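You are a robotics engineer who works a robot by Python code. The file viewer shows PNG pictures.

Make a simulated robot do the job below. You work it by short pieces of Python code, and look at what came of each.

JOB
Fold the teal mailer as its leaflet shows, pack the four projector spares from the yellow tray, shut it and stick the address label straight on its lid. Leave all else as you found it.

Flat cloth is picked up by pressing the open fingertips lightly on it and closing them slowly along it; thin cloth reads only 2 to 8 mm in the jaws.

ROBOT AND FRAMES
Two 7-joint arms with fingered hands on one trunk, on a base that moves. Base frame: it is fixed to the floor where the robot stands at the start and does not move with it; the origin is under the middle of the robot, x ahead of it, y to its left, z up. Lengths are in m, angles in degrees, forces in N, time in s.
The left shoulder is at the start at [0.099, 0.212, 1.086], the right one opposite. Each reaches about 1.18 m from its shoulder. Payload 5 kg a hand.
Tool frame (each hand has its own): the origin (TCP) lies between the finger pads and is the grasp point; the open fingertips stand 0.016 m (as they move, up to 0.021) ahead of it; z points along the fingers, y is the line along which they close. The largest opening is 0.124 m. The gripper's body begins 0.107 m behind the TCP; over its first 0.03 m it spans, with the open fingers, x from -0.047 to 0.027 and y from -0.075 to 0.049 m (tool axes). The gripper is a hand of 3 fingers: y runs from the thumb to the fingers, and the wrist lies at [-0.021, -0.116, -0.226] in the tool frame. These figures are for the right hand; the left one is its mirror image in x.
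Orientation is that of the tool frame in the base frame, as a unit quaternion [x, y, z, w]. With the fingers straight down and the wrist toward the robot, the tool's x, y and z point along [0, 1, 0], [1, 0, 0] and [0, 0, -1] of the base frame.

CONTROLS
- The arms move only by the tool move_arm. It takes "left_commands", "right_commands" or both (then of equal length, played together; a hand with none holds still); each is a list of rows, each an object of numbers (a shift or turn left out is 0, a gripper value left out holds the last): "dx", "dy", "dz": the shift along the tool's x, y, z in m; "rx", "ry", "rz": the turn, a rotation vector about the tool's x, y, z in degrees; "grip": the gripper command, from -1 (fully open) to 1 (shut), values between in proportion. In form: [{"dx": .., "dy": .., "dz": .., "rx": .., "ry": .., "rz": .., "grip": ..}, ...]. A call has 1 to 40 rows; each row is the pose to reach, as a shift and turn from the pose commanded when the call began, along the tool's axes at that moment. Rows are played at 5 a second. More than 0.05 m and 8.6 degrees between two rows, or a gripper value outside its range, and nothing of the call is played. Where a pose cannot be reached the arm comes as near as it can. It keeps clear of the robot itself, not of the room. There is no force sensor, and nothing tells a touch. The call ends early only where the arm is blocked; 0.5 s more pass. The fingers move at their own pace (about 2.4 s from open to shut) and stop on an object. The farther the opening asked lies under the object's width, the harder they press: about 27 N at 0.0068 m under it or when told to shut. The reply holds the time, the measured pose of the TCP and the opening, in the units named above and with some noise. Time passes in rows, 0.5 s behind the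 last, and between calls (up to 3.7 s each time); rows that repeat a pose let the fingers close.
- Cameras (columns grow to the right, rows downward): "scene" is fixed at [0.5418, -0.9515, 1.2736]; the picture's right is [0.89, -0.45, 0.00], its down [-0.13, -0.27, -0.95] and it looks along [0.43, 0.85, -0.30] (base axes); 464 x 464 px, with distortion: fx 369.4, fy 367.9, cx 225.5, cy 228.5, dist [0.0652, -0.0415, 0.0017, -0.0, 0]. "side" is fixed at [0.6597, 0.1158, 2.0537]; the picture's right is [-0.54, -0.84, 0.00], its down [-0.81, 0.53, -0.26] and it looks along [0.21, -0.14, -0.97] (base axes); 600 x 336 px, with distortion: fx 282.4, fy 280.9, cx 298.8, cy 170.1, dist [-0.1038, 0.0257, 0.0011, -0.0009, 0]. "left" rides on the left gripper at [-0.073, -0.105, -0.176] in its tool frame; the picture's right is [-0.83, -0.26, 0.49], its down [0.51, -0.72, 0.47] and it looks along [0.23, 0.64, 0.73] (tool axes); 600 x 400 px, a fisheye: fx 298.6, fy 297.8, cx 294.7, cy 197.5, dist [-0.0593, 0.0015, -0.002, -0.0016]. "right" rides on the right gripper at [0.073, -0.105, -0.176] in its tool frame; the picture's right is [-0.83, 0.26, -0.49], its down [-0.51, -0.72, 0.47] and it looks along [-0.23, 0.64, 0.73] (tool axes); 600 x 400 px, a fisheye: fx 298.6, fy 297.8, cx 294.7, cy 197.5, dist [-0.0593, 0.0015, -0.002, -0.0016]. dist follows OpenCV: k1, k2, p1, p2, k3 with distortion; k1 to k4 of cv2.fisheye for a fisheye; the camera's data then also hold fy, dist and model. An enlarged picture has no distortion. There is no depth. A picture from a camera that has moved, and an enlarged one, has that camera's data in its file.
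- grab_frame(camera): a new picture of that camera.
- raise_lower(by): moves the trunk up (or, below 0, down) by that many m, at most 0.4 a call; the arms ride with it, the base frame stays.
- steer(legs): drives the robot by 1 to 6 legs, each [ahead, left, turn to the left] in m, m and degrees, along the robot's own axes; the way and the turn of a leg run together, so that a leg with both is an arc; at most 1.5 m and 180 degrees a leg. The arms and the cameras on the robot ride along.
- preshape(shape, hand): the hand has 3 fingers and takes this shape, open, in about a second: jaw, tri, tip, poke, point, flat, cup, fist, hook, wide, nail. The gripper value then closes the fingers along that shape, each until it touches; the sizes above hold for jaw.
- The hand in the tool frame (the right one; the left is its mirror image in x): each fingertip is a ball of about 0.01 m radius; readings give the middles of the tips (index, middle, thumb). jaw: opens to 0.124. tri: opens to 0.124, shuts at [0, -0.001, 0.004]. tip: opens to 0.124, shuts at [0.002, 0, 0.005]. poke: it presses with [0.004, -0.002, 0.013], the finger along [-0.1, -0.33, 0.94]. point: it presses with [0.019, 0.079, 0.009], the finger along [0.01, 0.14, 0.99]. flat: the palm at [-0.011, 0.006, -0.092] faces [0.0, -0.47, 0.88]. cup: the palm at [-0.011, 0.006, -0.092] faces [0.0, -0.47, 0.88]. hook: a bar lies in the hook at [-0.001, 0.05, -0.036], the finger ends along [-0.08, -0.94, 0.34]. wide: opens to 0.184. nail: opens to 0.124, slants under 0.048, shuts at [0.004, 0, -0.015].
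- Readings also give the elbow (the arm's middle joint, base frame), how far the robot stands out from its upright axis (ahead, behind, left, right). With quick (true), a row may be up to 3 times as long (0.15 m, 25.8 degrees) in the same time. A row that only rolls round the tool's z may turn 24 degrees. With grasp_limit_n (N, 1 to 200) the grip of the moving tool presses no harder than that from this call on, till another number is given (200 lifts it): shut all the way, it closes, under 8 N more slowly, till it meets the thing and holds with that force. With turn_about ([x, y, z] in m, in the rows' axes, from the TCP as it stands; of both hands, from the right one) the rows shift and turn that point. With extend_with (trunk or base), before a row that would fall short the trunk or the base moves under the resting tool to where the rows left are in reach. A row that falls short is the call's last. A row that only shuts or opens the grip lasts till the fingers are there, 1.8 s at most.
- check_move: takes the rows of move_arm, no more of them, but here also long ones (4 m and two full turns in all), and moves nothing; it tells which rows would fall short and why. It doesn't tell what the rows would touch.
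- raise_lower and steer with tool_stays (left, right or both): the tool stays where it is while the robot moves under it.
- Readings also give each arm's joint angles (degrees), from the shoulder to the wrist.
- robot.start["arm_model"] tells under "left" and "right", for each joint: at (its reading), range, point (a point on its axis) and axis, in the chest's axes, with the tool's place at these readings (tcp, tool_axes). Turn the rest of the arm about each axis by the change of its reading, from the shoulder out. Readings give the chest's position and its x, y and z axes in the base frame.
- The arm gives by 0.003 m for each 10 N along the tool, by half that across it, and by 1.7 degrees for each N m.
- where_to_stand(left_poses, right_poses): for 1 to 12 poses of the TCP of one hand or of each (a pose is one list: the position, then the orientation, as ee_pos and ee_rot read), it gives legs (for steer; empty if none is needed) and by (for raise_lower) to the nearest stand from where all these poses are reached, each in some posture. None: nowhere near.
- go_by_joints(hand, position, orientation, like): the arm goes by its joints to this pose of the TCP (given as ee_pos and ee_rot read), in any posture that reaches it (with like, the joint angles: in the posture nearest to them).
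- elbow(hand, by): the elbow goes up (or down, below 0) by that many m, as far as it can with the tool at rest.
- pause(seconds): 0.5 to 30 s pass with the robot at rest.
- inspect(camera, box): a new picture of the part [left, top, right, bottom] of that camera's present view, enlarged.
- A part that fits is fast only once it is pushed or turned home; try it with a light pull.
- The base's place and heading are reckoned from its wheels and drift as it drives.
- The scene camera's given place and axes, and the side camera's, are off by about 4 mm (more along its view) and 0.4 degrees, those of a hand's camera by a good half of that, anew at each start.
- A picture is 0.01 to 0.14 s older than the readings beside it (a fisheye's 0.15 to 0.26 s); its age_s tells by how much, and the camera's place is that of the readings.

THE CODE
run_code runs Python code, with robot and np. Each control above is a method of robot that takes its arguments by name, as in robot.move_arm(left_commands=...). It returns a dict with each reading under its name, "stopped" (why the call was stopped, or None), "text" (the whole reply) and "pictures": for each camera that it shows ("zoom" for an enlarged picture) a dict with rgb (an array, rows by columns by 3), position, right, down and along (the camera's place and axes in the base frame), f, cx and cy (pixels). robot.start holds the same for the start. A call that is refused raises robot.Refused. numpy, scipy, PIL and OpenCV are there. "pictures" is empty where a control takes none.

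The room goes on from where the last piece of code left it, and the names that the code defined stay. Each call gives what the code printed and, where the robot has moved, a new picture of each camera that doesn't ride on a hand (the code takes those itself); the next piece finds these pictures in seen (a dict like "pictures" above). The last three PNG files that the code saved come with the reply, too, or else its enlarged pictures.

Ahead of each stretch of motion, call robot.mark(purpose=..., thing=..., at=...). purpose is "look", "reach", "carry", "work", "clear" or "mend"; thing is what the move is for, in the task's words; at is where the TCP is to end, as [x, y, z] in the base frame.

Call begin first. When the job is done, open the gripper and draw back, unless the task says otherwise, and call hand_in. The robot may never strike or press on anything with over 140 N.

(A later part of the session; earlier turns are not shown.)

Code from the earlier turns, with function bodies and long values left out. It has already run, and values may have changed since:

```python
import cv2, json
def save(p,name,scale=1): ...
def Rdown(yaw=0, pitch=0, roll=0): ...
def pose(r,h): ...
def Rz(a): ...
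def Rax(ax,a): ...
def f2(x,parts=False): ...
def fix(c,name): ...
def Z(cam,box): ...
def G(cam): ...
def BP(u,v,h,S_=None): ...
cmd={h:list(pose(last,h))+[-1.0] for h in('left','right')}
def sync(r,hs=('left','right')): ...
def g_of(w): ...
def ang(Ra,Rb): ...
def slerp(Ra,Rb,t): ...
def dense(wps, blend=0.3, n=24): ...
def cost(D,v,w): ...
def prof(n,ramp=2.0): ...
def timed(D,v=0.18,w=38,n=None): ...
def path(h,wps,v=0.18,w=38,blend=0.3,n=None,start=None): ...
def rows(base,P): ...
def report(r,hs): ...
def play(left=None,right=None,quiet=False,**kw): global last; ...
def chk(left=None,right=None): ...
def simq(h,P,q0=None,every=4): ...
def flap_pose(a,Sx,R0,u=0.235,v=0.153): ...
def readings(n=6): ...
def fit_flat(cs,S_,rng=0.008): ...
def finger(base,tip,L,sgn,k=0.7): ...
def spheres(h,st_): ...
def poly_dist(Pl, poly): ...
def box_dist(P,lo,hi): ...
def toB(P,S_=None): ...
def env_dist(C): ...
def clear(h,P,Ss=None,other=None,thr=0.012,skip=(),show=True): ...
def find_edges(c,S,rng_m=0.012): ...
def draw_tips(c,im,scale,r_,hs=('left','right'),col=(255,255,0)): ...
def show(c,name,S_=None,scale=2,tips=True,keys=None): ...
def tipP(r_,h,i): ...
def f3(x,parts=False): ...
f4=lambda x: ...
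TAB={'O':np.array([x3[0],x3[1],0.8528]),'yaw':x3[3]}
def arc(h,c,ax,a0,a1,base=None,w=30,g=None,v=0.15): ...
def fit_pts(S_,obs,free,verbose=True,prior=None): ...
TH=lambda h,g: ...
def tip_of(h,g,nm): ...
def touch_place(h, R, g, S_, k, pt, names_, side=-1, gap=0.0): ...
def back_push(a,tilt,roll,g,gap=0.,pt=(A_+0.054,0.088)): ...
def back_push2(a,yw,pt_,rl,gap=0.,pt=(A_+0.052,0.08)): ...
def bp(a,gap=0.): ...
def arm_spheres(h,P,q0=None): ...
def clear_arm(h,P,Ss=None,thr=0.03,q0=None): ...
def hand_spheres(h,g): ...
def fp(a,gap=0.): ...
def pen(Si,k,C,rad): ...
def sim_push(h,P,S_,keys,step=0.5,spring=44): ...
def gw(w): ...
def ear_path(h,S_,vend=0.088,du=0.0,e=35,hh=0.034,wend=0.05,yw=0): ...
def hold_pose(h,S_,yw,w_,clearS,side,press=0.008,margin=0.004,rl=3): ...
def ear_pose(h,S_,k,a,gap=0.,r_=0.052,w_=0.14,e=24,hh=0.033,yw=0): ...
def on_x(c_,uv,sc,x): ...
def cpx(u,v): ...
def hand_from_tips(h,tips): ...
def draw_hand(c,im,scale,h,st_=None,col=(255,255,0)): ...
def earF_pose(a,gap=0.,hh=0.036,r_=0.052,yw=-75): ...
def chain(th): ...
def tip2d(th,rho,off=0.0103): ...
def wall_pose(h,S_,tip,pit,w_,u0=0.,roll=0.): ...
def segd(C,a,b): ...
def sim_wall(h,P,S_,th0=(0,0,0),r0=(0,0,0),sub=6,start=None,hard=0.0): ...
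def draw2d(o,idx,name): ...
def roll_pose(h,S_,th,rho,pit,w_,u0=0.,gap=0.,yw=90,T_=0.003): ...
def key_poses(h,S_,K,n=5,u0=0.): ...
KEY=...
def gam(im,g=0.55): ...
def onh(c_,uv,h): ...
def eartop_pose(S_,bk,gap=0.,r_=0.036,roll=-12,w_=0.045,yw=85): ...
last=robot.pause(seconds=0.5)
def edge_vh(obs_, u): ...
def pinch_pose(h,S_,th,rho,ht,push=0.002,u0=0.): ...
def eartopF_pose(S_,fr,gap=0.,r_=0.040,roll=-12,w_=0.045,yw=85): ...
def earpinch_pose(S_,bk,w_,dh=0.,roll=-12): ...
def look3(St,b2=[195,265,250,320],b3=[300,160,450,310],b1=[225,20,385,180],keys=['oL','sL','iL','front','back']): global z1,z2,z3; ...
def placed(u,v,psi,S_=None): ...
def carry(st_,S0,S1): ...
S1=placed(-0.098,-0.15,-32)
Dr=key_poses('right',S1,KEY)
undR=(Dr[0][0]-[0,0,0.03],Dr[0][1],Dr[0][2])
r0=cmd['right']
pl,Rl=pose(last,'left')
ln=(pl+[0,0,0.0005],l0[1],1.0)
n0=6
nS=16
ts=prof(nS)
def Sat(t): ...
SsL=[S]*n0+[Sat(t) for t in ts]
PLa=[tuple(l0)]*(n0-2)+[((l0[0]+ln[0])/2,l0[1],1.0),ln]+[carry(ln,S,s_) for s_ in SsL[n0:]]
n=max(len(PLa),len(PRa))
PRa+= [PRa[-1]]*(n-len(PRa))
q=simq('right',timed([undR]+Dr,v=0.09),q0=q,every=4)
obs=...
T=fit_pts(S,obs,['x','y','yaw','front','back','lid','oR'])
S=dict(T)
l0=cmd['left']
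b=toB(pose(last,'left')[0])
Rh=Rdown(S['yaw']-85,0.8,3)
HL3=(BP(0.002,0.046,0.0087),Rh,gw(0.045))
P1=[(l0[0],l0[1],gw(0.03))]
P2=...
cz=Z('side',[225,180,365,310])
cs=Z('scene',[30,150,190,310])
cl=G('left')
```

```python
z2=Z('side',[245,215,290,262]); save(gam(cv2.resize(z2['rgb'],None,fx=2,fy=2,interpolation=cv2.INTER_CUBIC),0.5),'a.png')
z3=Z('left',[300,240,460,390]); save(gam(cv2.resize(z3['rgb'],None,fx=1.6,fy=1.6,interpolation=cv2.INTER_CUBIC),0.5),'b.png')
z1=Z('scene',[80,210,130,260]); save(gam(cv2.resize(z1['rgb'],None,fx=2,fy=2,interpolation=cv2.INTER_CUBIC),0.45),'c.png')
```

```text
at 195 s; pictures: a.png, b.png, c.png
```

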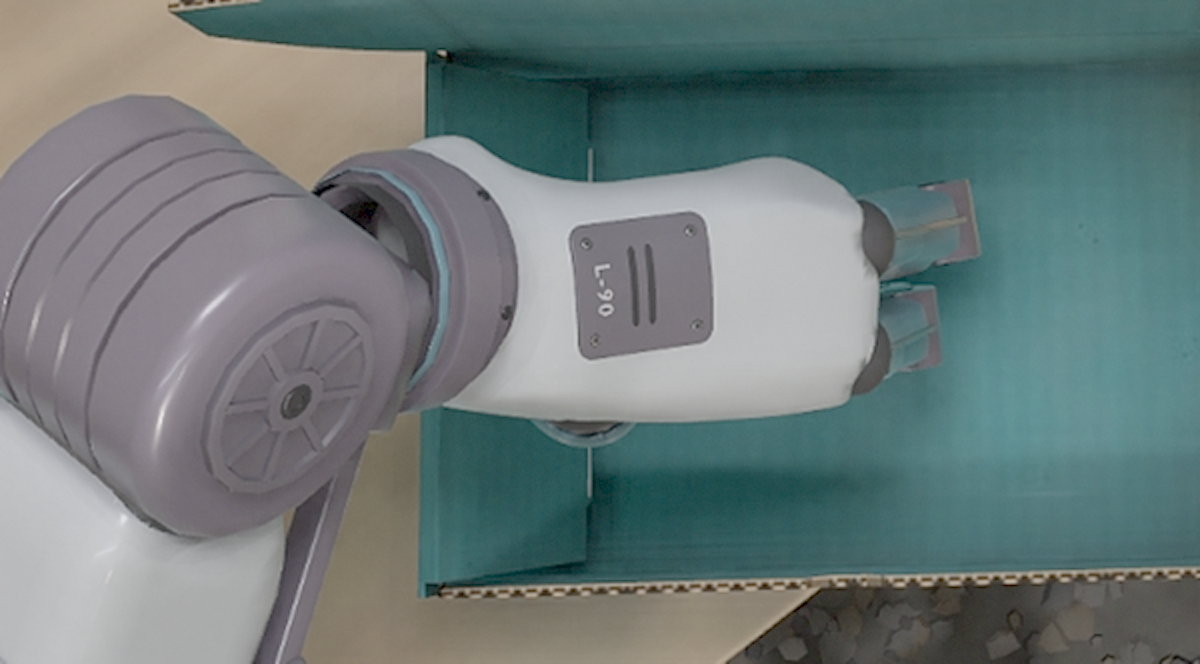

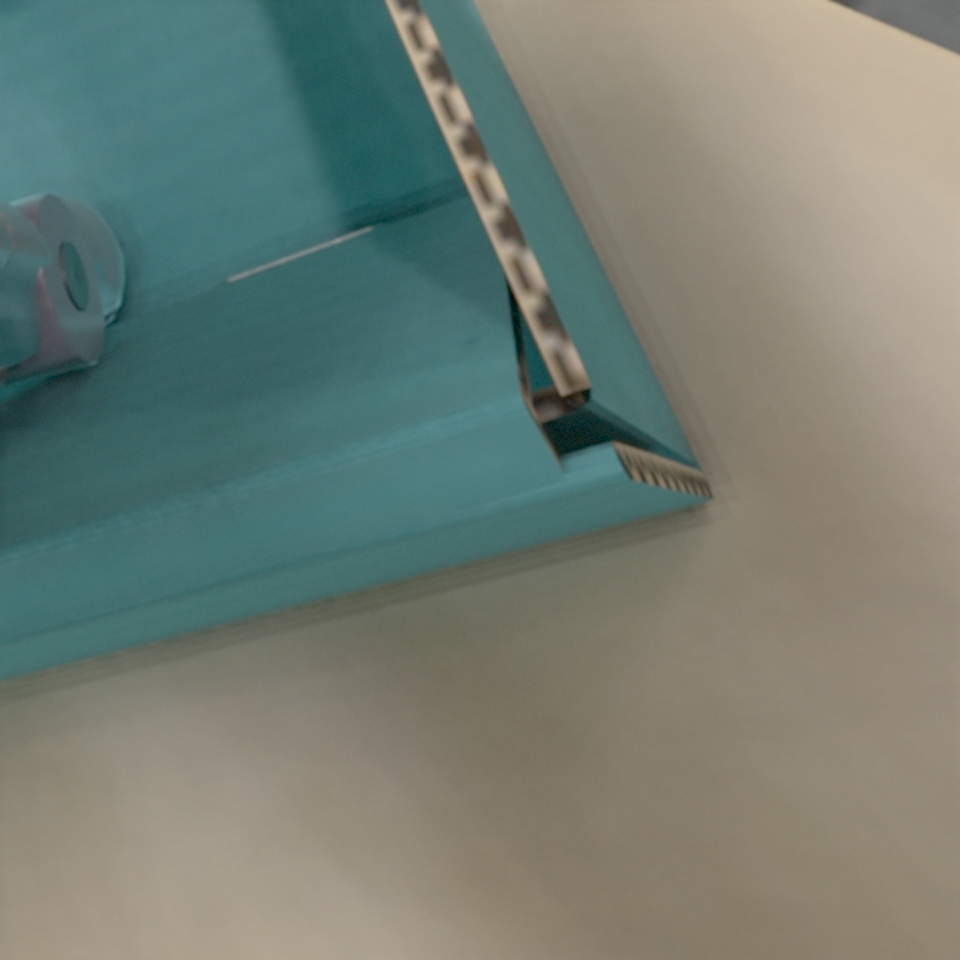

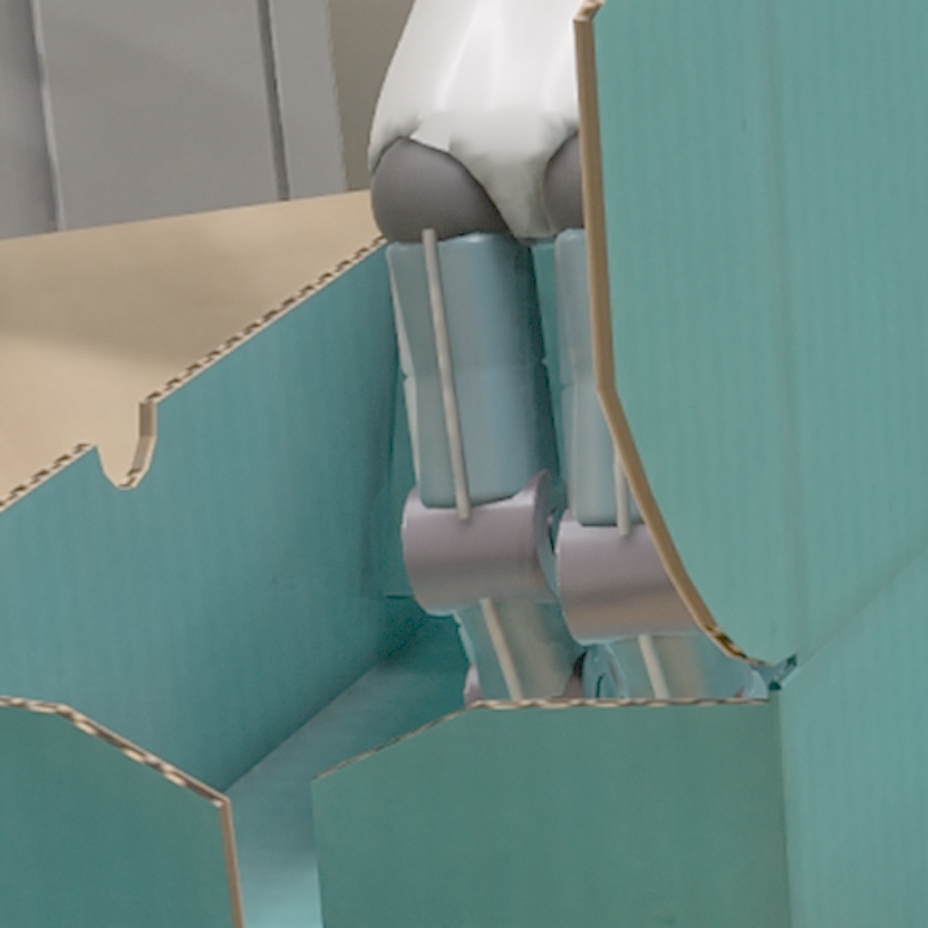

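```python
obs=[(z2,2,(420,597),'oL',(-0.0748,0.1888,-0.002)),(z2,2,(425,53),'oL',(0.0748,0.1888,-0.002)),(z2,2,(584,571),'iL',(-0.0678,0.2654,-0.002)),(z2,2,(589,497),'iL',(-0.0505,0.267,-0.002)),(z2,2,(590,149),'iL',(0.0505,0.267,-0.002)),(z2,2,(441,592),'front',(-0.1458,0.1125,-0.001)),
(z3,1.6,(622,462),'oL',(-0.0748,0.1888,-0.001)),(z3,1.6,(523,403),'sL',(-0.0711,0.1953,-0.002)),(z3,1.6,(371,230),'iL',(-0.0505,0.267,-0.002)),(z3,1.6,(230,280),'iL',(-0.027,0.267,-0.002)),(z3,1.6,(712,495),'oL',(-0.0748,0.1146,-0.002)),(z3,1.6,(577,393),'front',(-0.1458,0.1125,-0.001)),(z1,2,(387,597),'iL',(-0.0678,0.2654,-0.002)),
(cz,2,(864,196),'iR',(0.0678,-0.2654)),(cz,2,(875,361),'iR',(-0.0678,-0.2654)),(cz,2,(783,373),'oR',(-0.0748,-0.1888)),(cz,2,(697,378),'front',(-0.1458,-0.1125,-0.001)),(cz,2,(772,159),'fR',(0.2618,-0.1675)),(cz,2,(309,177),'fL',(0.2618,0.1675)),(cs,2,(220,557),'front',(-0.1458,-0.1125,-0.001)),(cs,2,(74,846),'iR',(-0.0678,-0.2654)),(cs,2,(399,857),'iR',(0.0678,-0.2654)),(cs,2,(470,353),'fR',(0.2618,-0.1675)),(cs,2,(534,566),'back',(0.1461,-0.1125))]
T=fit_pts(dict(S,sL=80,iL=75),obs,['x','y','yaw','front','back','lid','oR','oL','sL','iL']); print(toB(T['O']))
p,R=pose(last,'left'); print([toB(p+R@np.array(t),T).round(4) for t in last['left_fingertips']])
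zl=Z('scene',[282,185,322,235]); save(cv2.resize(zl['rgb'],None,fx=2,fy=2,interpolation=cv2.INTER_CUBIC),'a.png')
zl=Z('side',[285,75,335,125]); save(cv2.resize(zl['rgb'],None,fx=2,fy=2,interpolation=cv2.INTER_CUBIC),'b.png')
zt=Z('scene',[45,290,95,305]); save(gam(cv2.resize(zt['rgb'],None,fx=2,fy=2,interpolation=cv2.INTER_CUBIC),0.6),'c.png')
```

```text
{'x': 0.7101, 'y': 0.1402, 'yaw': -31.9, 'front': 89.8, 'back': 85.4, 'lid': 3.9, 'oR': 0.0, 'oL': 86.2, 'sL': 70.9, 'iL': 84.7} res mm [2.6 2.  3.9 1.1 1.2 0.1 1.4 2.3 2.6 1.8 5.5 3.3 0.1 1.9 1.  0.7 1.6 1.5 0.7 0.4 1.2 2.9 1.7 0.3]
[-0.0014  0.0106  0.    ]
[array([-0.0008,  0.0042,  0.0102]), array([0.0223, 0.0061, 0.0118]), array([-0.0004,  0.0688,  0.0124])]
at 195 s; pictures: a.png, b.png, c.png
```

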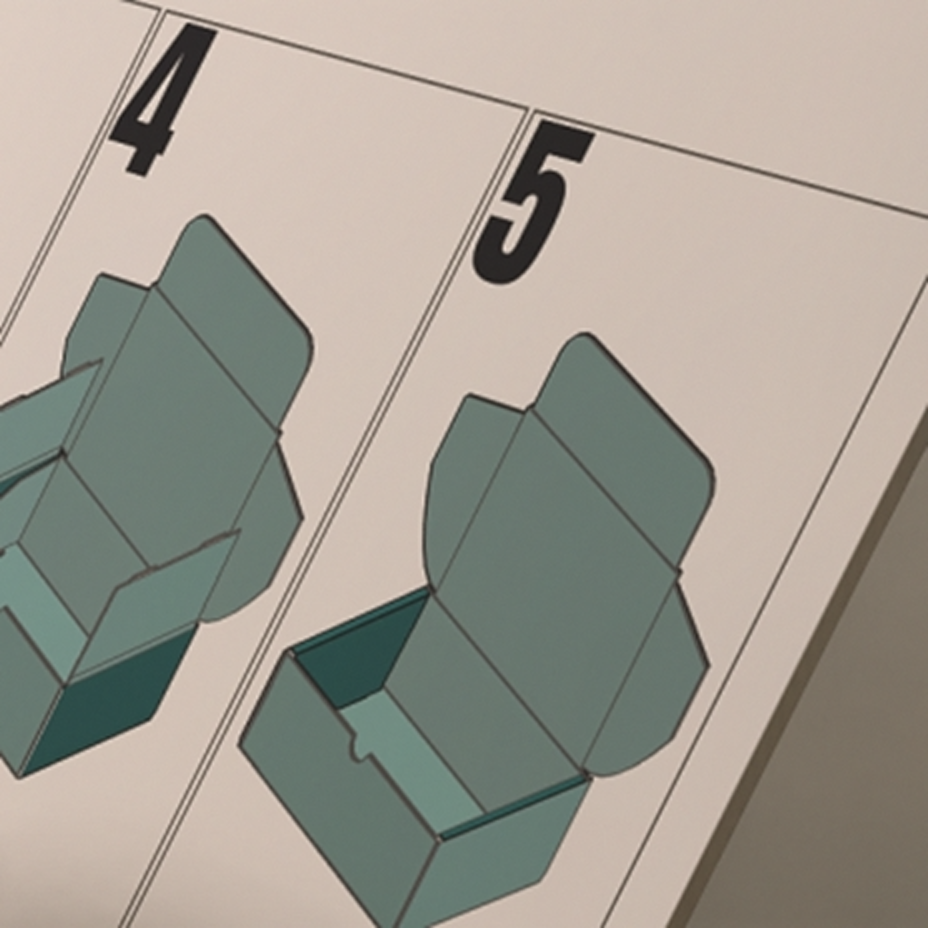

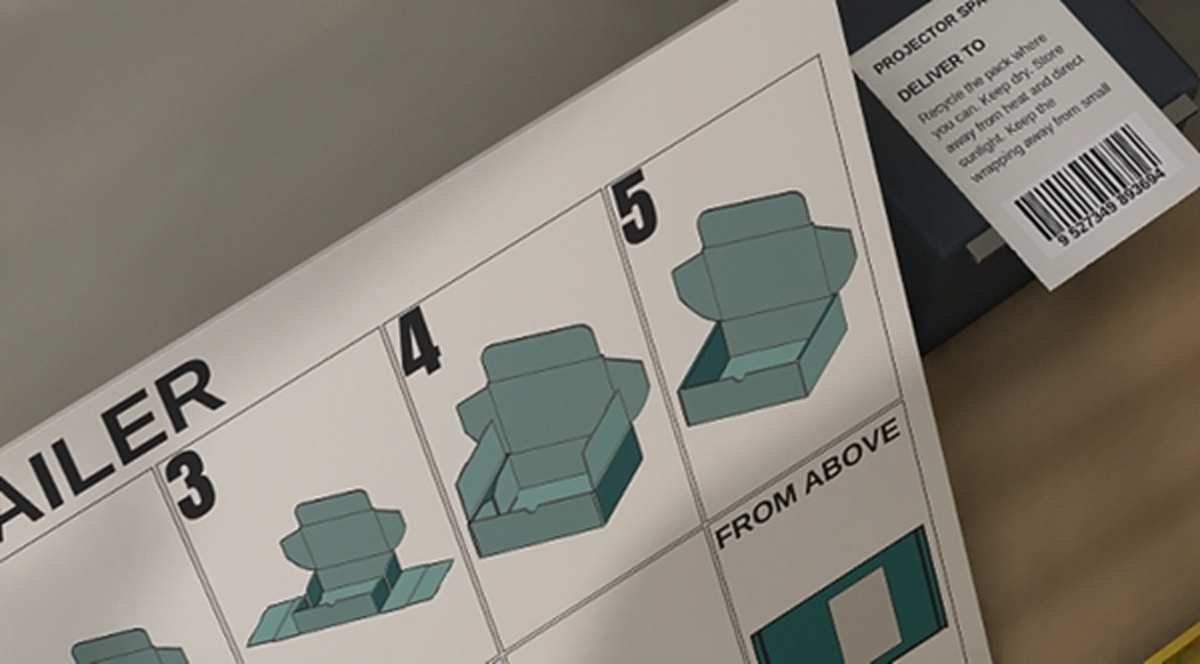

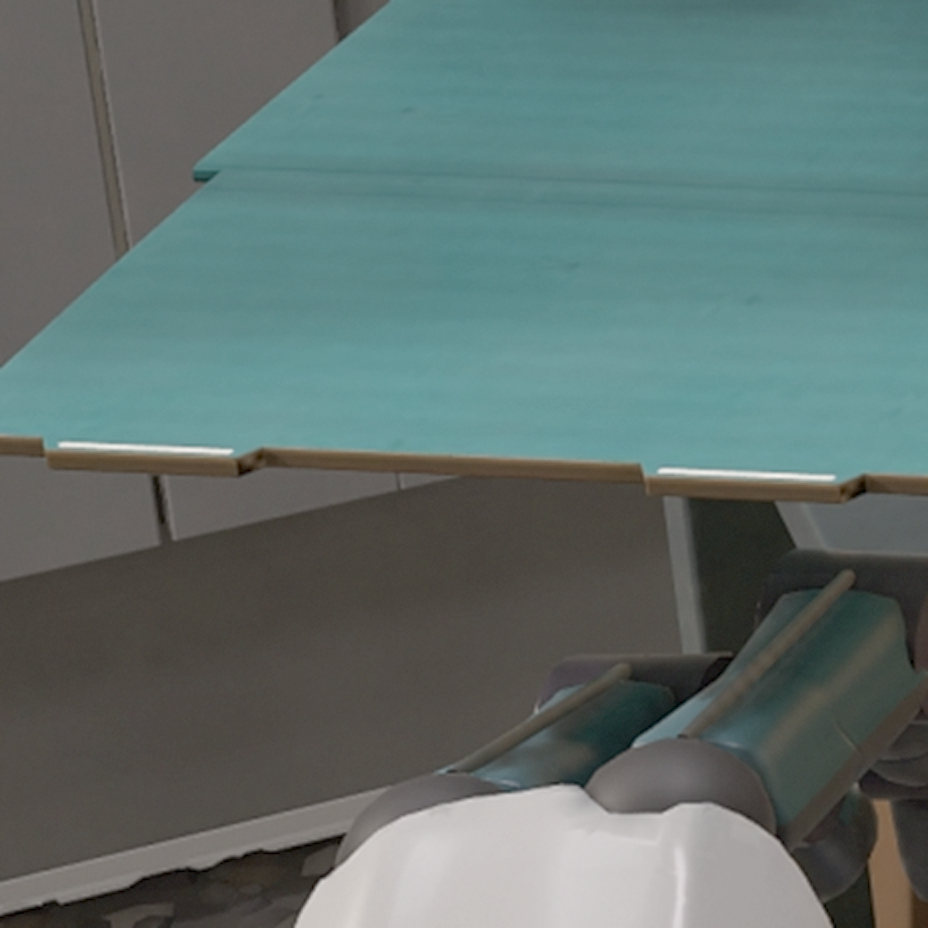

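```python
S=dict(T)
def wall_pinch(h,S_,hh,w_,pit=0.,v_=0.1113,u0=0.002):
    sg=1 if h=='left' else -1; R=Rdown(S_['yaw']-90*sg,pit,0); c=np.array([0.004*sg,0,0.004])
    return (BP(u0,sg*v_,hh,S_)-R@c,R,gw(w_) if w_ is not None else 1.0)
l0=cmd['left']; b=toB(l0[0])
a1=wall_pinch('left',S,0.10,0.056,v_=0.098); a2=wall_pinch('left',S,0.034,0.054,v_=0.098)
P1=path('left',[(BP(b[0],b[1]-0.003,0.05),None,None),(BP(b[0],b[1],0.11),None,gw(0.05)),a1,a2],v=0.13,blend=0.35)
clear('left',P1,S,thr=0.008,skip=('base','table'))
P2=[wall_pinch('left',S,0.032,0.04,v_=0.103),wall_pinch('left',S,0.030,0.025,v_=0.108),wall_pinch('left',S,0.029,0.012,v_=0.111),wall_pinch('left',S,0.028,None,v_=0.1113)]
P2.append(P2[-1])
robot.mark(purpose='mend',thing='teal mailer: lock the left tabs',at=[float(x) for x in P2[-1][0]])
play(P1+P2,grasp_limit_n=40)
St=dict(S,oL=90,sL=90,iL=90)
def lookL(St):
    global z1,z2,z3
    z2=Z('side',[250,215,290,262]); z3=Z('left',[300,160,450,310]); z1=Z('scene',[85,215,125,255])
    for z_,n_ in ((z2,'a.png'),(z3,'b.png'),(z1,'c.png')):
        im=gam(cv2.resize(z_['rgb'],None,fx=1.6,fy=1.6,interpolation=cv2.INTER_CUBIC),0.5); save(im,n_)
    p,R=pose(last,'left'); print([toB(p+R@np.array(t),St).round(4) for t in last['left_fingertips']])
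lookL(St)
```

```text
left 10 rows: iL/th2 -1@0, iL/th3 2@0, iL/thT 2@0, oL/thT 6@7
t 198.8 rows 15
left pos [0.7674 0.2365 0.8865] err mm [0.2 0.8 1.7] deg [-0.3 -0.  -0.2] w 0.0196 q [68.7, 23.4, -46.7, 94.6, 84.6, -96.2, -65.8] 
   tips [[-0.0084, 0.0183, 0.0041], [0.015, 0.0199, 0.003], [-0.0008, -0.0051, 0.0003]]
[array([-0.0107,  0.0938,  0.0296]), array([0.0127, 0.0921, 0.0308]), array([-0.003 ,  0.1172,  0.0334])]
at 199 s; pictures: scene, side, a.png, b.png, c.png
```

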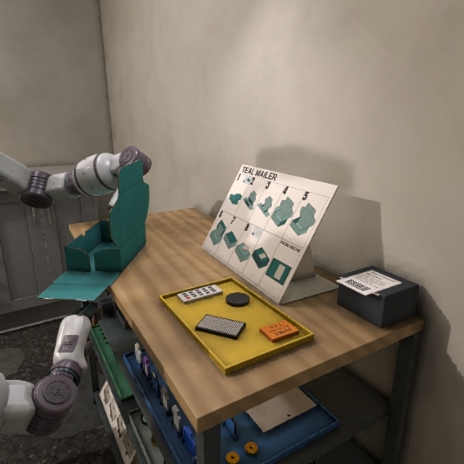

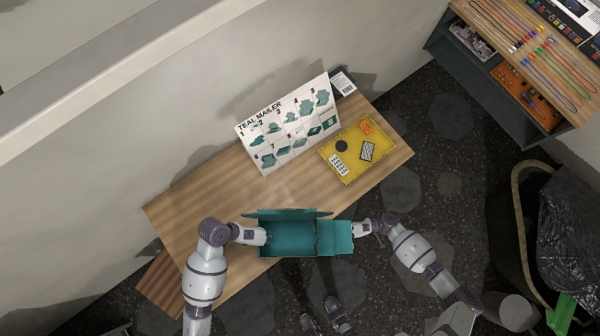

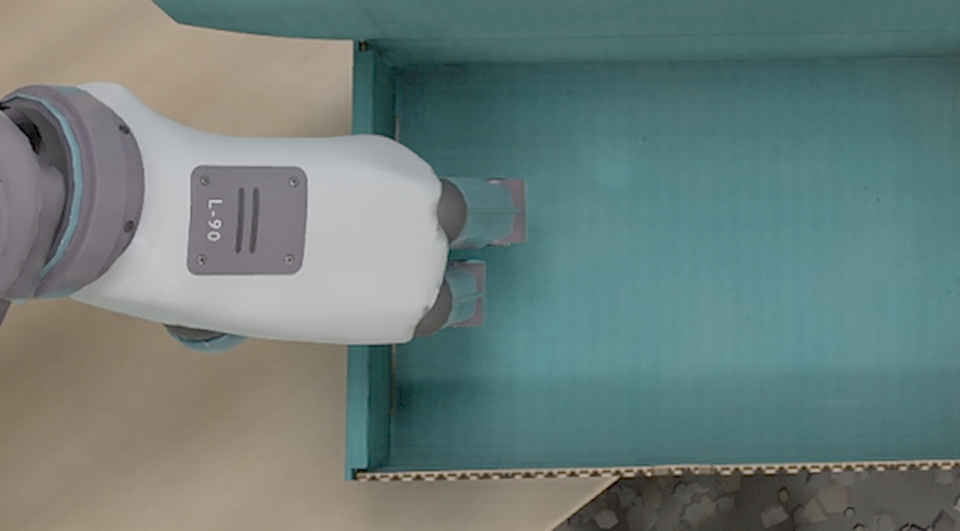

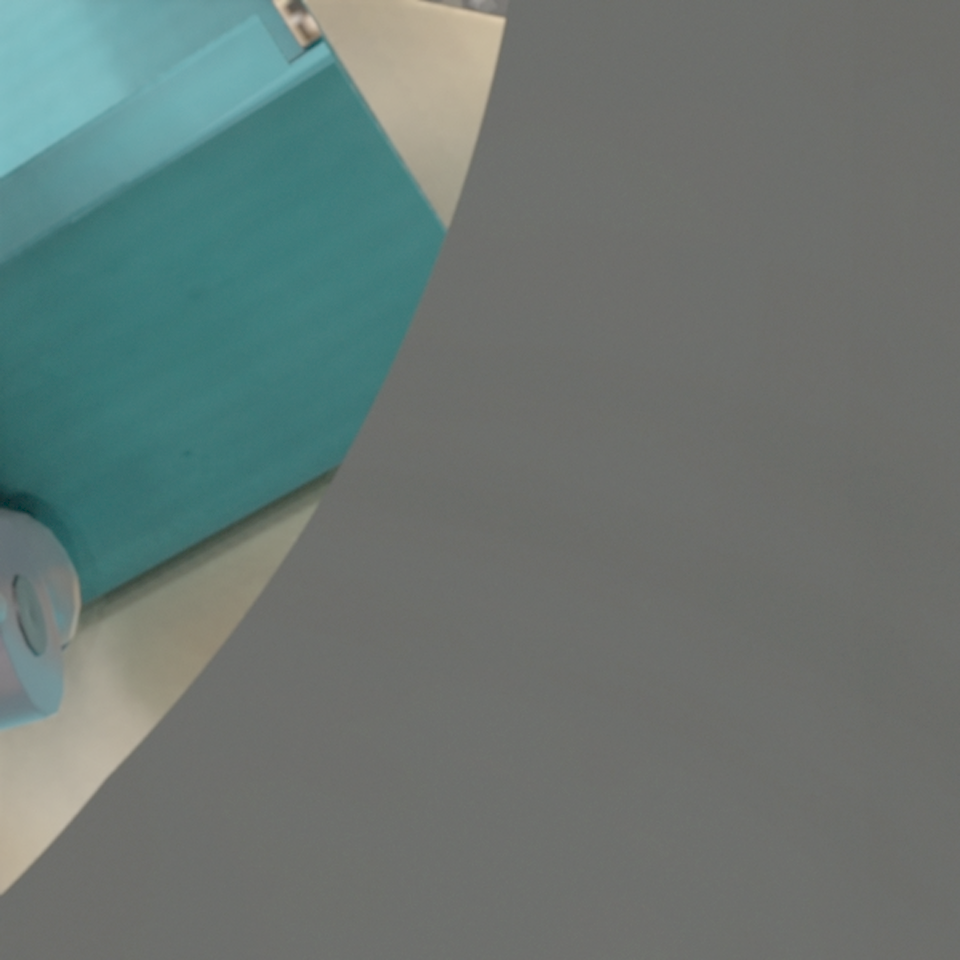

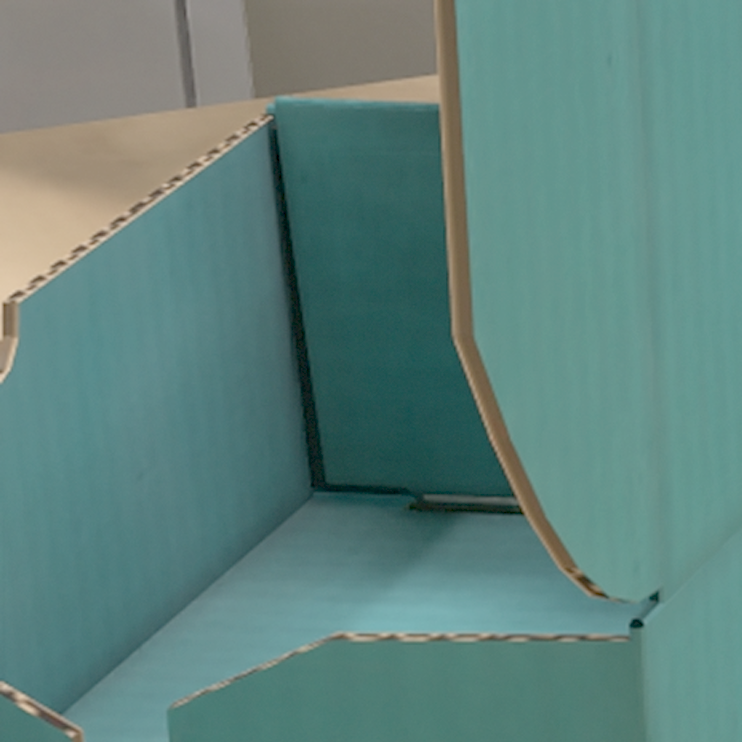

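```python
p,R=pose(last,'left'); tips=np.array([p+R@np.array(t) for t in last['left_fingertips']]); cpt=(tips[:2].mean(0)+tips[2])/2
ax=Rz(S['yaw'])@np.array([1.,0,0]); l0=cmd['left']
P=[]
for a_,dz in ((3,0.001),(6,0.002),(9,0.003)):
    Q=Rax(ax,a_); P.append((cpt+Q@(l0[0]-cpt)-[0,0,dz],Q@l0[1],1.0))
print([(toB(P[-1][0]+P[-1][1]@np.array(t))-toB(l0[0]+l0[1]@np.array(t))).round(4) for t in last['left_fingertips']])
z0=Z('scene',[95,236,115,248])
play(P)
z1b=Z('scene',[95,236,115,248])
save(np.concatenate([gam(cv2.resize(z_['rgb'],None,fx=2,fy=2,interpolation=cv2.INTER_CUBIC),0.45) for z_ in (z0,z1b)]),'a.png')
z1=Z('scene',[85,215,125,255]); save(gam(cv2.resize(z1['rgb'],None,fx=1.6,fy=1.6,interpolation=cv2.INTER_CUBIC),0.5),'b.png')
z3=Z('left',[300,130,420,250]); save(gam(cv2.resize(z3['rgb'],None,fx=1.4,fy=1.4,interpolation=cv2.INTER_CUBIC),0.5),'c.png')
```

```text
[array([ 0.    ,  0.0008, -0.0048]), array([ 0.    ,  0.0006, -0.0051]), array([ 0.    , -0.0001, -0.0012])]
t 199.9 rows 3
left pos [0.7677 0.2358 0.8844] err mm [0.6 0.2 1.6] deg [-0.3  0.  -0.1] w 0.0165 q [70.9, 23.0, -50.8, 96.9, 78.1, -97.6, -62.2] 
   tips [[-0.0083, 0.0184, 0.0038], [0.0156, 0.0192, 0.003], [-0.0014, -0.0064, 0.0016]]
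at 200 s; pictures: scene, side, a.png, b.png, c.png
```

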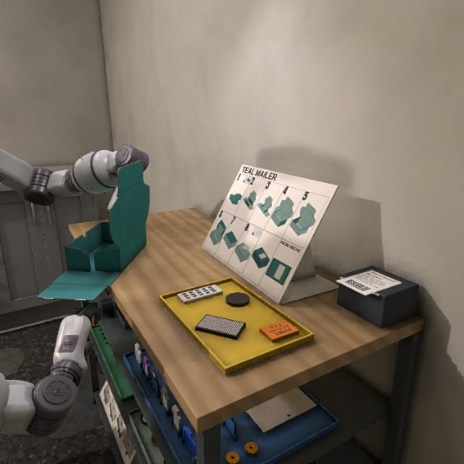

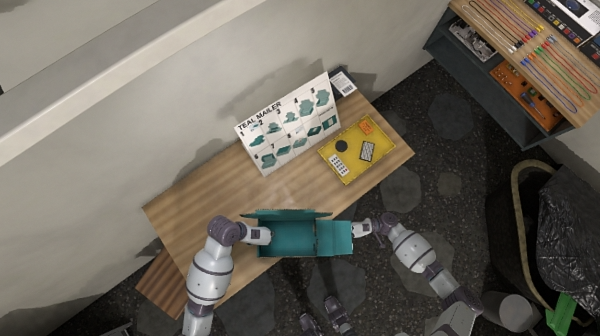

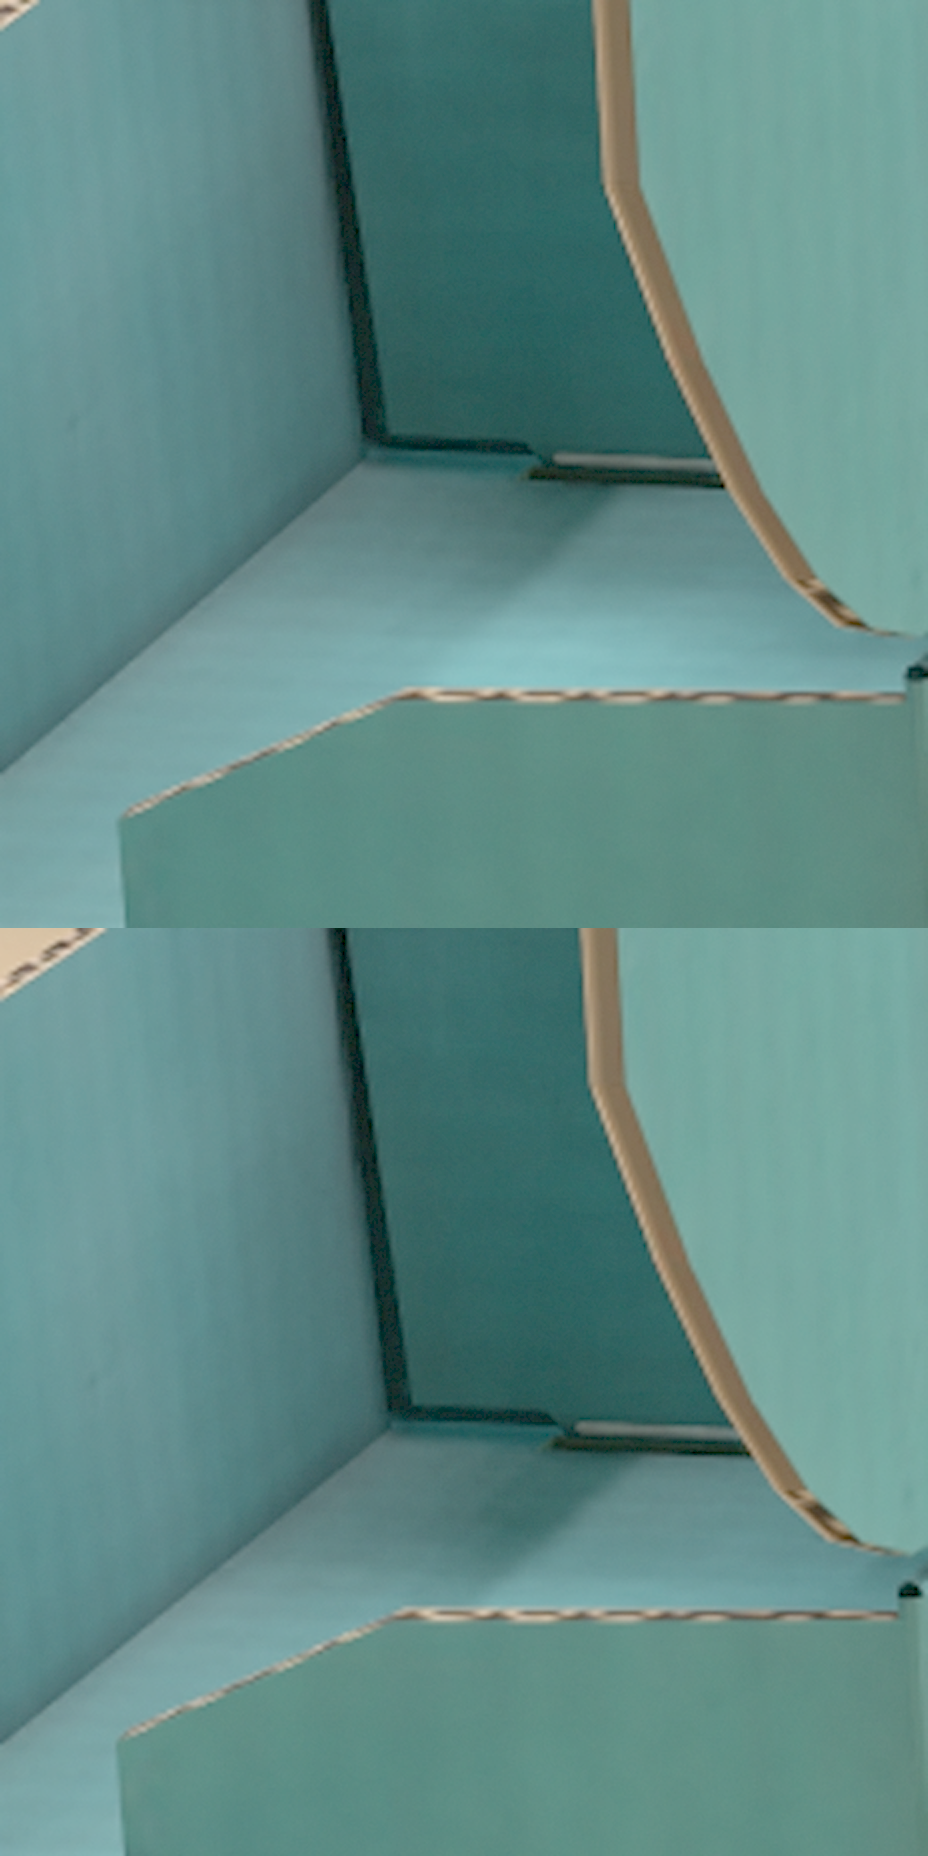

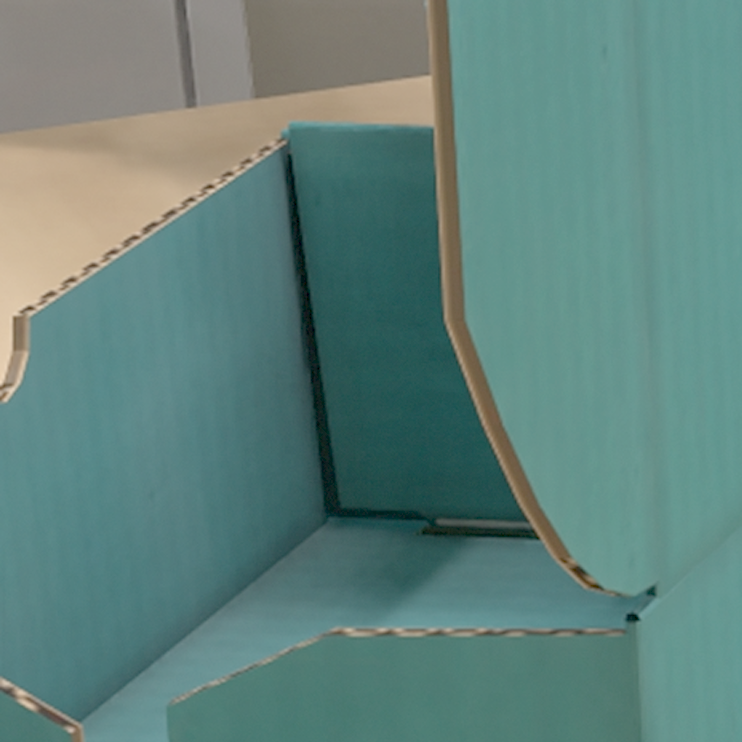

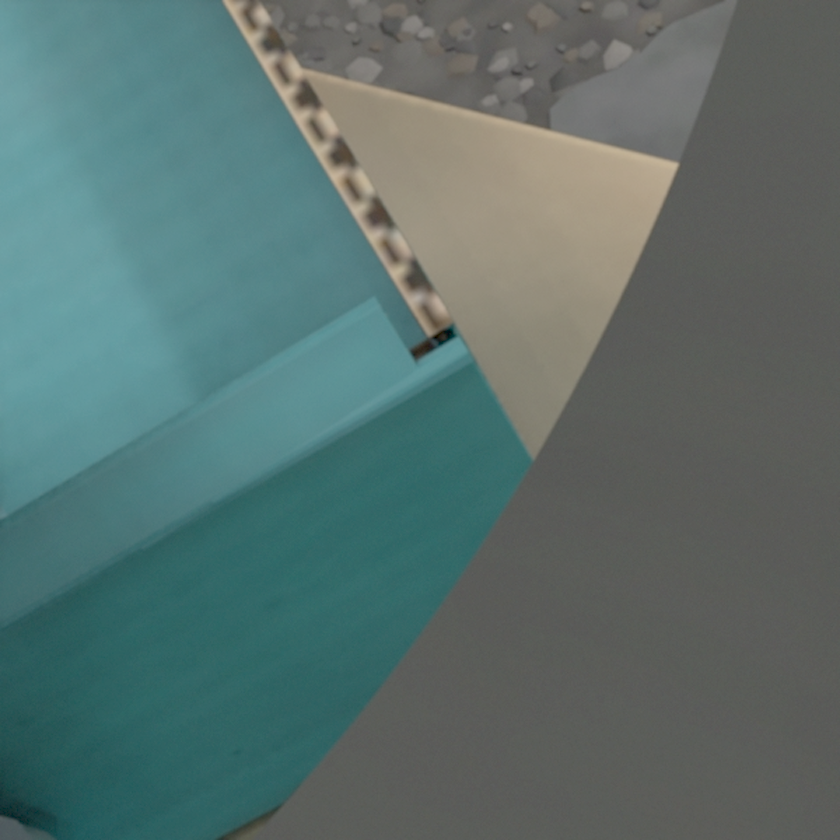

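```python
l0=cmd['left']
p,R=pose(last,'left'); tips=np.array([p+R@np.array(t) for t in last['left_fingertips']]); cpt=(tips[:2].mean(0)+tips[2])/2
P=[]
for a_,dz in ((1,0.003),(2,0.006),(3,0.008)):
    Q=Rax(ax,a_); P.append((cpt+Q@(l0[0]-cpt)-[0,0,dz],Q@l0[1],1.0))
play(P)
z1c=Z('scene',[95,236,115,248])
save(np.concatenate([gam(cv2.resize(z_['rgb'][150:330],None,fx=2.5,fy=2.5,interpolation=cv2.INTER_CUBIC),0.45) for z_ in (z1b,z1c)]),'a.png')
z3=Z('left',[300,130,420,250]); save(gam(cv2.resize(z3['rgb'],None,fx=1.4,fy=1.4,interpolation=cv2.INTER_CUBIC),0.5),'c.png')
```

```text
t 200.8 rows 3
left pos [0.7668 0.2353 0.8819] err mm [-0.3 -0.3  6.8] deg [-0.5  0.1  0. ] w 0.0171 q [71.4, 22.8, -52.1, 97.5, 76.0, -97.9, -61.3] 
   tips [[-0.0082, 0.0172, 0.0038], [0.0151, 0.0179, 0.0029], [-0.0012, -0.0072, 0.0015]]
at 201 s; pictures: scene, side, a.png, c.png
```

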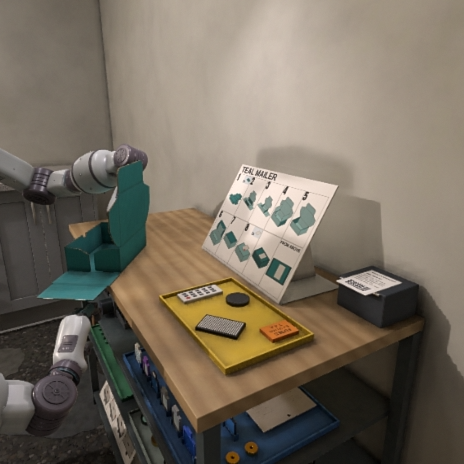

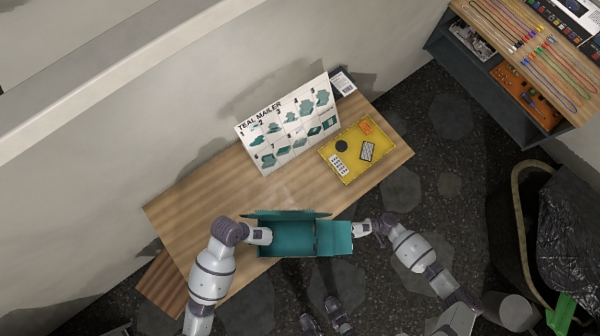

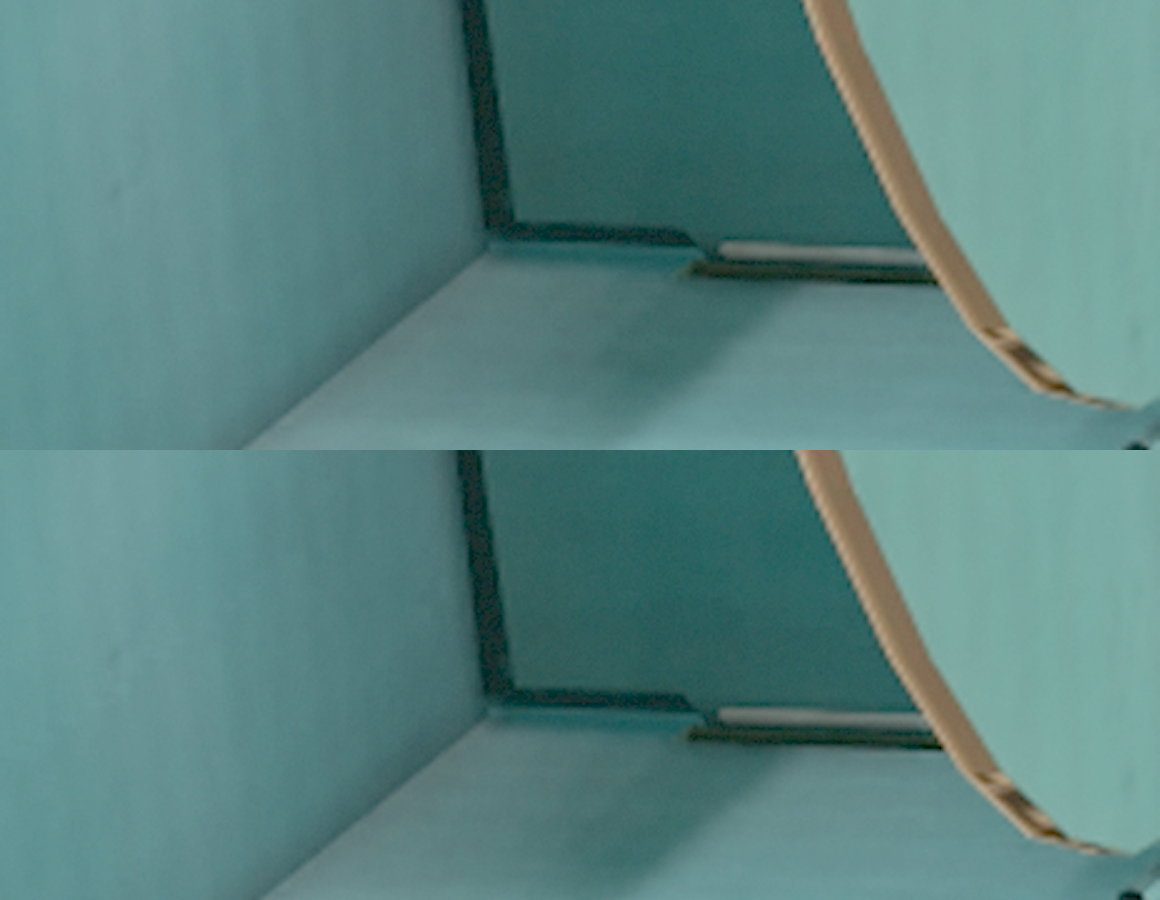

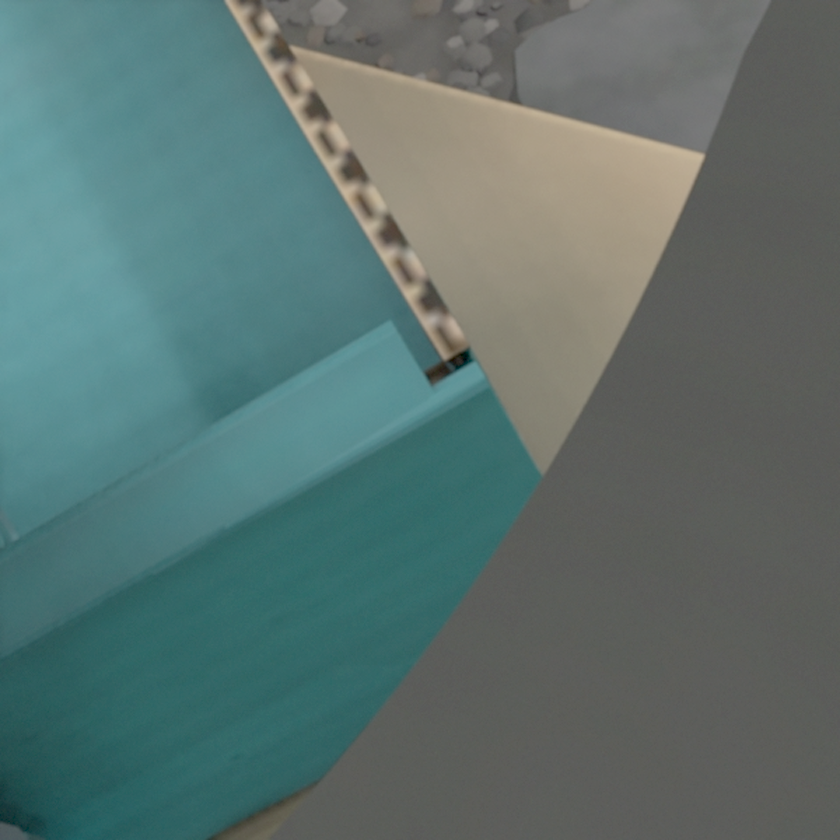

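```python
l0=cmd['left']; p,R=pose(last,'left'); tips=np.array([p+R@np.array(t) for t in last['left_fingertips']]); cpt=(tips[:2].mean(0)+tips[2])/2
# centre the jaws on the wall as they open
tgt=cpt-l0[1]@np.array([0.002,0,0.003])
play([(l0[0],l0[1],gw(0.012)),(tgt,l0[1],gw(0.024))])
z1d=Z('scene',[95,236,115,248])
save(np.concatenate([gam(cv2.resize(z_['rgb'][150:330],None,fx=2.5,fy=2.5,interpolation=cv2.INTER_CUBIC),0.45) for z_ in (z1c,z1d)]),'a.png')
z2=Z('side',[250,215,290,262]); save(gam(cv2.resize(z2['rgb'],None,fx=1.6,fy=1.6,interpolation=cv2.INTER_CUBIC),0.5),'b.png')
z3=Z('left',[300,130,420,250]); save(gam(cv2.resize(z3['rgb'],None,fx=1.4,fy=1.4,interpolation=cv2.INTER_CUBIC),0.5),'c.png')
```

```text
t 201.7 rows 2
left pos [0.7626 0.2323 0.8822] err mm [-0.7  1.   0.8] deg [-0.2  0.2 -0.1] w 0.0194 q [71.4, 22.6, -52.3, 98.2, 75.8, -98.2, -60.3] 
   tips [[-0.0093, 0.0187, 0.0035], [0.0142, 0.0192, 0.0016], [0.0003, -0.01, 0.0027]]
at 202 s; pictures: scene, side, a.png, b.png, c.png
```

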